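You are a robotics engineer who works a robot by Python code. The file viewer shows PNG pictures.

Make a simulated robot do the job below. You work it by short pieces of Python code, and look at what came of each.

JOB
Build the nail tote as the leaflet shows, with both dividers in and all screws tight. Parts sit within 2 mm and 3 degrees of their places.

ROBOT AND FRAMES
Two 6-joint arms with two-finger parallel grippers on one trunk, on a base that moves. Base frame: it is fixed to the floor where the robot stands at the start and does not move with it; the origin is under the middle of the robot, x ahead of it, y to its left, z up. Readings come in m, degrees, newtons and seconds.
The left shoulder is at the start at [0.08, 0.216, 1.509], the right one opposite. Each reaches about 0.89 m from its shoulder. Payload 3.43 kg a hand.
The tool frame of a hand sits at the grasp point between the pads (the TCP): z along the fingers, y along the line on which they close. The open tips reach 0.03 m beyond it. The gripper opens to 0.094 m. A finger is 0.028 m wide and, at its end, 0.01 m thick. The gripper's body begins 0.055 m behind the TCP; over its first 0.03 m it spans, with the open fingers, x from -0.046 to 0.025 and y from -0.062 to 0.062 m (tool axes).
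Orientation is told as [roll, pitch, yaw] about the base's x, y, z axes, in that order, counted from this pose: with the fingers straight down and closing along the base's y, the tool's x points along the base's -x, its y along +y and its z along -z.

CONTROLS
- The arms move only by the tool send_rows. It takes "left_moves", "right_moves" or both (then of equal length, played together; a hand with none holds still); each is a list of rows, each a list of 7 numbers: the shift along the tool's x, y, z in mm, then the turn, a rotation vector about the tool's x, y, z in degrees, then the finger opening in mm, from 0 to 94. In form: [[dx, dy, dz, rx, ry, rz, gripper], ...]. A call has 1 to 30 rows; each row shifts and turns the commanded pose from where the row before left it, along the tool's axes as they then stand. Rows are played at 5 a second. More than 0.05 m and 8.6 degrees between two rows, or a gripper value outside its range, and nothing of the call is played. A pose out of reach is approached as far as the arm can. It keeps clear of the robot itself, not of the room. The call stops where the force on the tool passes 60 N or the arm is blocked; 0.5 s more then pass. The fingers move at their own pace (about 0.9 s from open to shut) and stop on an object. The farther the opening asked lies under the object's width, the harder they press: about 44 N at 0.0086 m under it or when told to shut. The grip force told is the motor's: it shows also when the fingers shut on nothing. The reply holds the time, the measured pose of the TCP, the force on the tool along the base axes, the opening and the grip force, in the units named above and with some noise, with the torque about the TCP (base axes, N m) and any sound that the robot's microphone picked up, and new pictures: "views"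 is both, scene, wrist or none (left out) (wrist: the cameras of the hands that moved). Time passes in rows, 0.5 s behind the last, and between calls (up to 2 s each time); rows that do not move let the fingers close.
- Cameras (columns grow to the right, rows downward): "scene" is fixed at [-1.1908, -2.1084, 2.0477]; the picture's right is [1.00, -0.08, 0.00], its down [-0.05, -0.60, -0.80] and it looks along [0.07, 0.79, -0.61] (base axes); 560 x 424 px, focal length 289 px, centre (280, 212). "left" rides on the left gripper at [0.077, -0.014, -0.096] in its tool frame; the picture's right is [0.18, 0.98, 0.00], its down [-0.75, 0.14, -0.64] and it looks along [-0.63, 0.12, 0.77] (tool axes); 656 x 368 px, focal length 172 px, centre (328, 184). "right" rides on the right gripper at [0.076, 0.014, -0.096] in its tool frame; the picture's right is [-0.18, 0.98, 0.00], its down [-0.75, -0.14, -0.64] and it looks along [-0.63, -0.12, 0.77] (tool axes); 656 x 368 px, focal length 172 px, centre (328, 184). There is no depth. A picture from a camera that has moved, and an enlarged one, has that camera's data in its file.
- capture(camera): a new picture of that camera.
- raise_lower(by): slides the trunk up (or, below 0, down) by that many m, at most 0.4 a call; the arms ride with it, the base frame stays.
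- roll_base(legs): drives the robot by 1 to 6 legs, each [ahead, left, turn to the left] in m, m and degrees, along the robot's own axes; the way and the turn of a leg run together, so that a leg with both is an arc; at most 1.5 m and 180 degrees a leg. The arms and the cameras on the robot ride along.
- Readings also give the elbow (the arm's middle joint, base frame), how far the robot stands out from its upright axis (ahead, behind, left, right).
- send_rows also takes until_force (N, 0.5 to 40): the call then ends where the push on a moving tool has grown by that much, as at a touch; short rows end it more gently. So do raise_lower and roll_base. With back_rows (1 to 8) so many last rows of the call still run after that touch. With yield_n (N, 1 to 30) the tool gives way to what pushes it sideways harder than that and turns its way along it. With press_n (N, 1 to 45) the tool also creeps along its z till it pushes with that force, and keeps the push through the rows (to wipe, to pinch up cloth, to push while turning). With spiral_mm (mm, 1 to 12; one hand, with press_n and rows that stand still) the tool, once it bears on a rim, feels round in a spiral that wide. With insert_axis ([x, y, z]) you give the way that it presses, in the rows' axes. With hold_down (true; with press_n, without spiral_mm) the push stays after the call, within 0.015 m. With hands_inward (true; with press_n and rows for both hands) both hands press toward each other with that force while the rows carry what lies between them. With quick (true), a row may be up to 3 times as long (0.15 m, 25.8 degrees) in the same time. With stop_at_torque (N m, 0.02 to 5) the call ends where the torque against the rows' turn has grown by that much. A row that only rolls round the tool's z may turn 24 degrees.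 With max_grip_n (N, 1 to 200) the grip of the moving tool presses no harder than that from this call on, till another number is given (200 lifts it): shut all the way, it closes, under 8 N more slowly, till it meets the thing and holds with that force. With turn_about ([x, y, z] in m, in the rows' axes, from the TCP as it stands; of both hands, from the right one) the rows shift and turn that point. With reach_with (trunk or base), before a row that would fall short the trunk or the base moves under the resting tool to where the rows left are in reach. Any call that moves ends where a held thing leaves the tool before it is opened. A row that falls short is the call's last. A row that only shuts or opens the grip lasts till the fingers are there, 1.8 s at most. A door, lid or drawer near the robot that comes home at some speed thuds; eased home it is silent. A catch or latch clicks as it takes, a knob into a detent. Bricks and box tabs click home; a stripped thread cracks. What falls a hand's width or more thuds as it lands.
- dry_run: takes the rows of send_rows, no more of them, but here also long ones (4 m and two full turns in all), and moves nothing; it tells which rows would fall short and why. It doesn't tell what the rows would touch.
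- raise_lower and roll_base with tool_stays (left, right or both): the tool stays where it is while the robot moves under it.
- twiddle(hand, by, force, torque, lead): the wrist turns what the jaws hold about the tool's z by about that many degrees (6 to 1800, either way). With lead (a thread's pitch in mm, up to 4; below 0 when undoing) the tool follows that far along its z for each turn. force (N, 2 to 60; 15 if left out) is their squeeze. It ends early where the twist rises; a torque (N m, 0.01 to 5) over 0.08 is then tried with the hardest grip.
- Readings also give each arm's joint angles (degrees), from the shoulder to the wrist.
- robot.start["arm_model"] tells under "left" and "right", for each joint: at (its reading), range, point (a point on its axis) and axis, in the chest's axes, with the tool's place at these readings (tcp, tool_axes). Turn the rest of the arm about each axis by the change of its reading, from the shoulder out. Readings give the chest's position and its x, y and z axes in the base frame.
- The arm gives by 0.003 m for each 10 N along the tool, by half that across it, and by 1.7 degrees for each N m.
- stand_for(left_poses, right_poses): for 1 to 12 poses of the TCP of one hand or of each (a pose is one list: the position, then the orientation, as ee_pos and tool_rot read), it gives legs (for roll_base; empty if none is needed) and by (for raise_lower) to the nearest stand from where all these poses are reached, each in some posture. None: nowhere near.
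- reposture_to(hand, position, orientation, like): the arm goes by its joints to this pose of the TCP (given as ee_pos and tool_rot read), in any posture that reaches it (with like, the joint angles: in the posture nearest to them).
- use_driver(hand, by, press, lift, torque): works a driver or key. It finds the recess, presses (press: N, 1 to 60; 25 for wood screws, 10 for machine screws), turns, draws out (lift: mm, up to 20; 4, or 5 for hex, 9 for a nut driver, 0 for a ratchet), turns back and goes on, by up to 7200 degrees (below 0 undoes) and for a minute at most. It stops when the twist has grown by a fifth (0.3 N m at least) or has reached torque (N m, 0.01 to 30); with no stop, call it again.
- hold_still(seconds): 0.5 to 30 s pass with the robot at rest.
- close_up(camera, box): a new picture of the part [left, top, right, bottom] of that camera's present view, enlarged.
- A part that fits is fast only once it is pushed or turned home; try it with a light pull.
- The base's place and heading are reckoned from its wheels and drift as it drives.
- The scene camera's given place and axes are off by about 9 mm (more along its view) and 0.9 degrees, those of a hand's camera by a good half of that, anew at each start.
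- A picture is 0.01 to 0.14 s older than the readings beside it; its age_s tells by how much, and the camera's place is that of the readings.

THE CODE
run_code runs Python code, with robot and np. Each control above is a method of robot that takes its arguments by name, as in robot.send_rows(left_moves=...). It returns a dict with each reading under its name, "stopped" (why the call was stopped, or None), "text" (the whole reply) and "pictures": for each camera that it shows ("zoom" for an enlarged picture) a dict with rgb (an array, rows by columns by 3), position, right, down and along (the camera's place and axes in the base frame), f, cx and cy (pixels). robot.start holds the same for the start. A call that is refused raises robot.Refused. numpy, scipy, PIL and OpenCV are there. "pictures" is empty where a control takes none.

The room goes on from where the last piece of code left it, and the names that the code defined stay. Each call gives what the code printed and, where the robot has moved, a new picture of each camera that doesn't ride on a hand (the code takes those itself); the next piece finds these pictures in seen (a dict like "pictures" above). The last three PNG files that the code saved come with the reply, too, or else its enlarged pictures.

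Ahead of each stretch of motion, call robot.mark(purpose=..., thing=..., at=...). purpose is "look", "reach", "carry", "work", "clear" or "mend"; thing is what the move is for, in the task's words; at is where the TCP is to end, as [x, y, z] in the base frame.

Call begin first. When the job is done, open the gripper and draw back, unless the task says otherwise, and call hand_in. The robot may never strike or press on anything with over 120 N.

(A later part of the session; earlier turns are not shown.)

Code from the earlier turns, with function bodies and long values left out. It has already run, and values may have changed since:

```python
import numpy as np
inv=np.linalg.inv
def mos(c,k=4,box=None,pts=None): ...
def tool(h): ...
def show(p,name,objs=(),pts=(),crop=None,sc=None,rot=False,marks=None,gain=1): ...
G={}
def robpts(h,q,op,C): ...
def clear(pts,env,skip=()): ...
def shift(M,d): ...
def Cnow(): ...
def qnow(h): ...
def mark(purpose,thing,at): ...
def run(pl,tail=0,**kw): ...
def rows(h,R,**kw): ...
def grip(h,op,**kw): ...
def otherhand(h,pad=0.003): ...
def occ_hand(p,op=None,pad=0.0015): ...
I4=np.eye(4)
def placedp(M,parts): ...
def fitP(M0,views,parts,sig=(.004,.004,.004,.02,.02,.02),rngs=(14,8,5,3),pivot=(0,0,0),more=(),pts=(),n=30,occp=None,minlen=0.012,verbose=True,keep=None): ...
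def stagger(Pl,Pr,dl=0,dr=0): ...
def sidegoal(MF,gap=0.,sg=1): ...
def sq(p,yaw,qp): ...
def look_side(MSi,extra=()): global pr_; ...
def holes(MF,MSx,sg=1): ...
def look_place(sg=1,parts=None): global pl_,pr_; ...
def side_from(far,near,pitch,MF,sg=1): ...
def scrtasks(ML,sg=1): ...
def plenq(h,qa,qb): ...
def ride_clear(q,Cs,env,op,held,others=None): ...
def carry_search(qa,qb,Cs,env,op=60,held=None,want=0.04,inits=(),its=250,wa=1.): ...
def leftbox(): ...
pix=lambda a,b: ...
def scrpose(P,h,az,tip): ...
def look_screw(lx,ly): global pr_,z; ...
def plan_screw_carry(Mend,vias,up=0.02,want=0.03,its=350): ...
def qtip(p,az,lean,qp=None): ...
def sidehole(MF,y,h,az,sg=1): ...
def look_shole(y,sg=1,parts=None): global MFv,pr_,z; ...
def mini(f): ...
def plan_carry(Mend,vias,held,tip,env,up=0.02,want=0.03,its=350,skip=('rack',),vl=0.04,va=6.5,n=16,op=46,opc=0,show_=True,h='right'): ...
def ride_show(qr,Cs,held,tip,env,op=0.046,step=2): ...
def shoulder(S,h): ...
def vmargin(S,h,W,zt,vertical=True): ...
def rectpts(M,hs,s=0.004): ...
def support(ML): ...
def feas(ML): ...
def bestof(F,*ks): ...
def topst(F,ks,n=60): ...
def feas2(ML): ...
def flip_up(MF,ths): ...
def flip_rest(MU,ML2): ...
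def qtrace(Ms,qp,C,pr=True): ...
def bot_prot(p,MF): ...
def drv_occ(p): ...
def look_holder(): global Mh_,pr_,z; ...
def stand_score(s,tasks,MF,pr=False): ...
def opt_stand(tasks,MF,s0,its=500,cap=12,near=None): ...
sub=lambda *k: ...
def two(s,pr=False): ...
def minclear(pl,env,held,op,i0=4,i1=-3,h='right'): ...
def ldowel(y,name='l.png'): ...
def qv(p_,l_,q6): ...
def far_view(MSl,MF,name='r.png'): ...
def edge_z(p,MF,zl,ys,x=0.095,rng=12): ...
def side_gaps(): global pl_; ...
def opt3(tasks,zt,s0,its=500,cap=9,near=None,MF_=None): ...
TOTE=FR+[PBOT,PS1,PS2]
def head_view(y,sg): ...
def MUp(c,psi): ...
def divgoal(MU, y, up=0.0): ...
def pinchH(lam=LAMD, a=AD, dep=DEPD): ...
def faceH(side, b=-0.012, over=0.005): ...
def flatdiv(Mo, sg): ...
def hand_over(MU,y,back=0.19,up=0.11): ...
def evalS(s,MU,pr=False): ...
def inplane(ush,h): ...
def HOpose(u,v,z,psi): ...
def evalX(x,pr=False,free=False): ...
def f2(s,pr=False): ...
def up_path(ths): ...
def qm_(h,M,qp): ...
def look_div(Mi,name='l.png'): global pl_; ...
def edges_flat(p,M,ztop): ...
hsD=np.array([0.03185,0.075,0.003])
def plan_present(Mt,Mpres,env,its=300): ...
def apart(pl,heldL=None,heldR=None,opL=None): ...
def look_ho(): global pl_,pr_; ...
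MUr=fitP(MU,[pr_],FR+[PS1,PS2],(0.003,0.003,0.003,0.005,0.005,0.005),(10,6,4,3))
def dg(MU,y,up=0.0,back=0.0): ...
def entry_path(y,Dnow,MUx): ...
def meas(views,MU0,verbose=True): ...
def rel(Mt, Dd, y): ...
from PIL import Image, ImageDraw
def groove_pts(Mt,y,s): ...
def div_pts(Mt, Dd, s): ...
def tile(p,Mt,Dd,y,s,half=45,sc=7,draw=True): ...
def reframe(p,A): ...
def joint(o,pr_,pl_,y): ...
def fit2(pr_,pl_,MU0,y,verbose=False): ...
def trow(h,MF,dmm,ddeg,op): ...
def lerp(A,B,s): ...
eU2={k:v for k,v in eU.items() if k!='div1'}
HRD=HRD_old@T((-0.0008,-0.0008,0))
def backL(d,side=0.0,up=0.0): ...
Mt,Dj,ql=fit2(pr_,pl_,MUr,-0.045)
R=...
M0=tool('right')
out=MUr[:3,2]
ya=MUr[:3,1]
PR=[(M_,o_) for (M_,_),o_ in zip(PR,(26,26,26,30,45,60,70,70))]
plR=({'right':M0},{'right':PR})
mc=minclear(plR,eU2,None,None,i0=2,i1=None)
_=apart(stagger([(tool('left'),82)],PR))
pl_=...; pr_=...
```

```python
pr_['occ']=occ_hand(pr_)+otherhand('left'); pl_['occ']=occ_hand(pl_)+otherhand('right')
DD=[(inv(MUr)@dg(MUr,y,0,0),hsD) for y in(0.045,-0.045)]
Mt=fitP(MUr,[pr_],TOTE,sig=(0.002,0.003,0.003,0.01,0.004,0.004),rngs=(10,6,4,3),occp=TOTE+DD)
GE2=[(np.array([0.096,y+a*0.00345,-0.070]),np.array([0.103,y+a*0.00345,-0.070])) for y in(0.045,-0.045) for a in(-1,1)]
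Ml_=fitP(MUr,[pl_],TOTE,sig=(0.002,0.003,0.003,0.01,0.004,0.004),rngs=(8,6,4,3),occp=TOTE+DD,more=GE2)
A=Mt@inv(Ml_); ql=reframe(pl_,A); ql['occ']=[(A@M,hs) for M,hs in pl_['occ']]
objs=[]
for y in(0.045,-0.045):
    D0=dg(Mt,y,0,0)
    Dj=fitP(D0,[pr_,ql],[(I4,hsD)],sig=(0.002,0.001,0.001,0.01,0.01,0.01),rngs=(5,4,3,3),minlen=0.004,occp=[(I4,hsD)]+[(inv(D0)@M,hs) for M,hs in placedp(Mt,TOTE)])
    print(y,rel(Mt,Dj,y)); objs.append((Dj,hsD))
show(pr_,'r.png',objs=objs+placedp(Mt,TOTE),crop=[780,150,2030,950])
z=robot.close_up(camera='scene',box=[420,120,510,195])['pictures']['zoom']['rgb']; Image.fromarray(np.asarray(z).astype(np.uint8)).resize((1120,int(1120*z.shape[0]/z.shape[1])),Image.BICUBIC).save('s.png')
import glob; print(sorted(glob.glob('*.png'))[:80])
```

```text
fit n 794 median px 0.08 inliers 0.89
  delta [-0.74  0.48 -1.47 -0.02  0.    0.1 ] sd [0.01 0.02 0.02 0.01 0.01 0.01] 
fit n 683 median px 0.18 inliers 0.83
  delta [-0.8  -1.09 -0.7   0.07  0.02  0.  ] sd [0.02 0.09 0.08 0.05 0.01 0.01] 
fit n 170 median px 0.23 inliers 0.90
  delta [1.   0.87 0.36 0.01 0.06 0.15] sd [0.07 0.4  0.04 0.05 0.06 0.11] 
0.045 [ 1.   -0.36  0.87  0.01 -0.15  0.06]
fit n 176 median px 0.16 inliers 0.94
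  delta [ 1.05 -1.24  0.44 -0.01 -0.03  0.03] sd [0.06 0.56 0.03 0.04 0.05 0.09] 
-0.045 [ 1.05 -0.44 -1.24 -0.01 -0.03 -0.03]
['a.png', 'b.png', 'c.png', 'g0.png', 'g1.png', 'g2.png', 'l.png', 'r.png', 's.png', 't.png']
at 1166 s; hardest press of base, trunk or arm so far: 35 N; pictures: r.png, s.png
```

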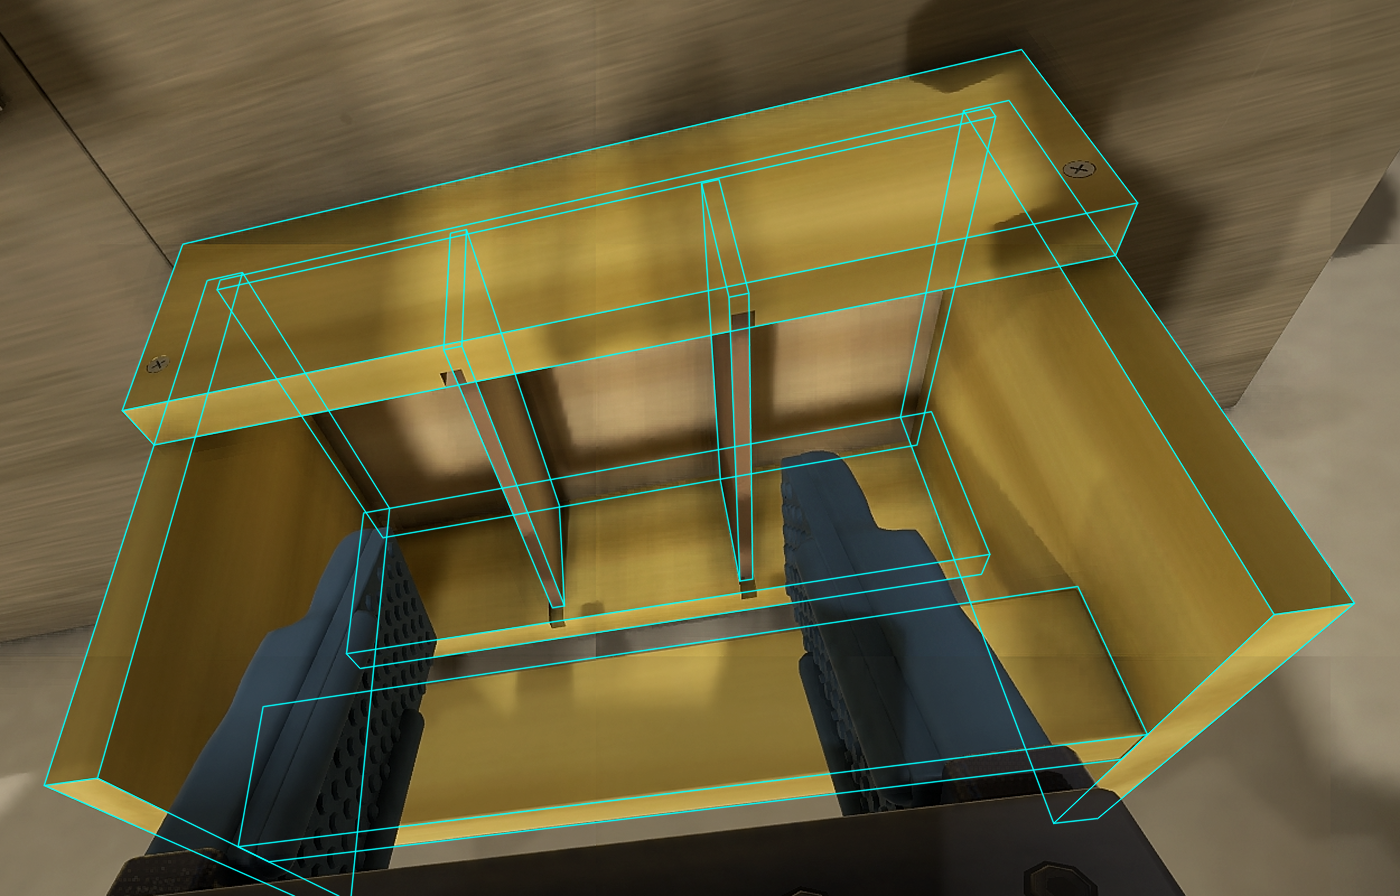

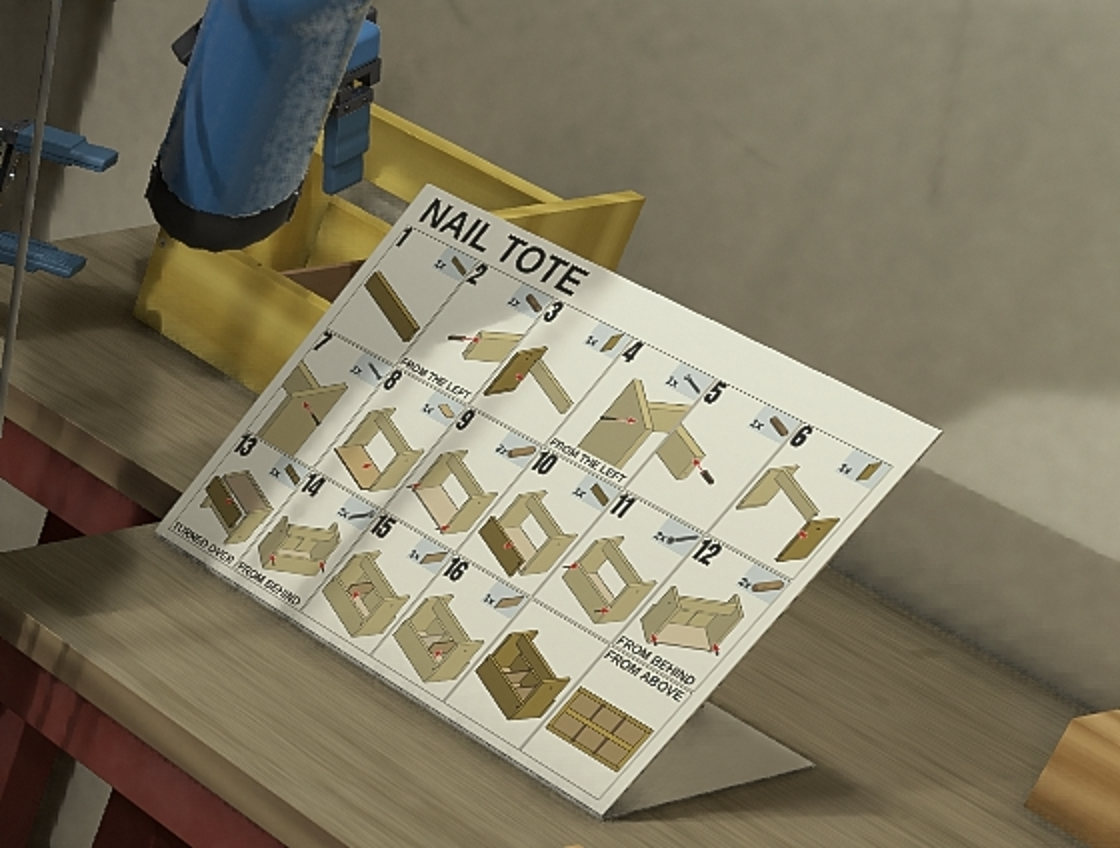

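```python
z=robot.close_up(camera='scene',box=[395,115,560,240])['pictures']['zoom']['rgb']; Image.fromarray(np.asarray(z).astype(np.uint8)).resize((1120,int(1120*z.shape[0]/z.shape[1])),Image.BICUBIC).save('s.png')
C=Cnow()
for h in('left','right'):
    print(h,clear(robpts(h,qnow(h),G['op'][h]/1000,C),eU2),G['op'][h])
```

```text
left (0.0633, ('body', 'b2')) 82.0
right (0.085, ('fing', 't0')) 70.0
at 1166 s; hardest press of base, trunk or arm so far: 35 N; pictures: s.png
```

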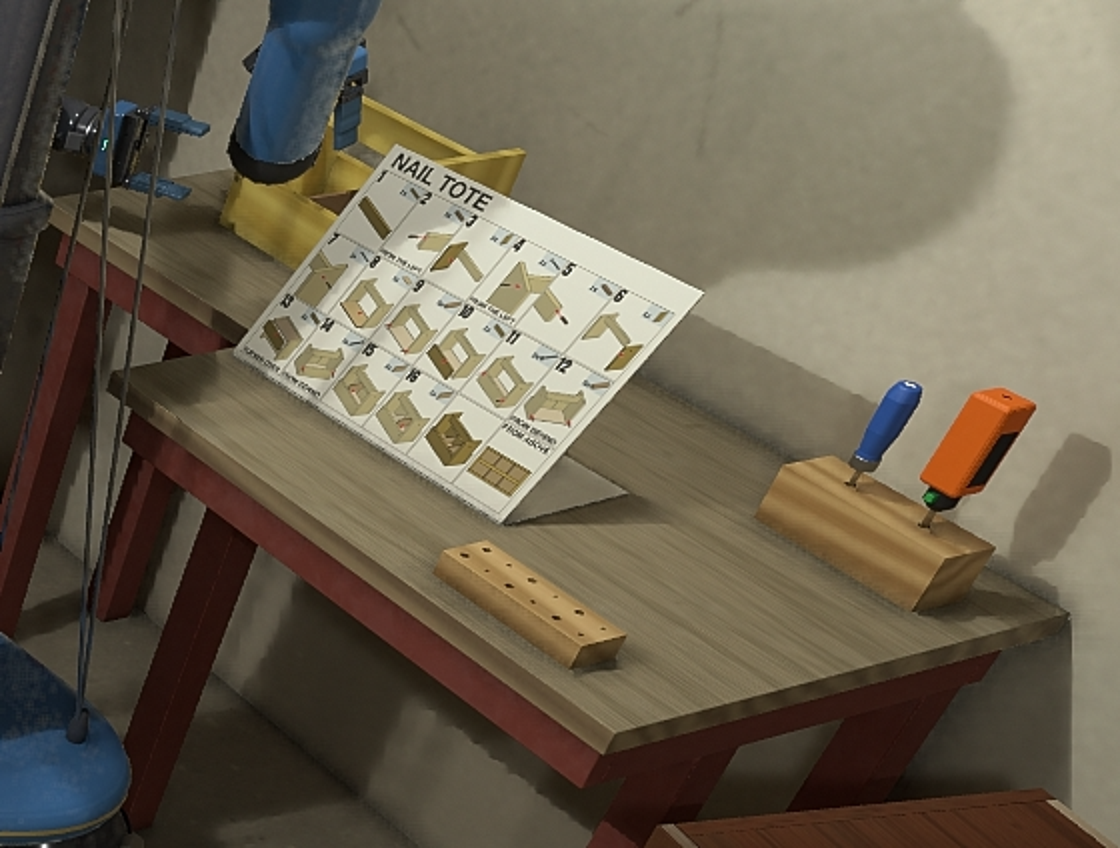

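Request:
hand_in()

```text
Handed in.
```

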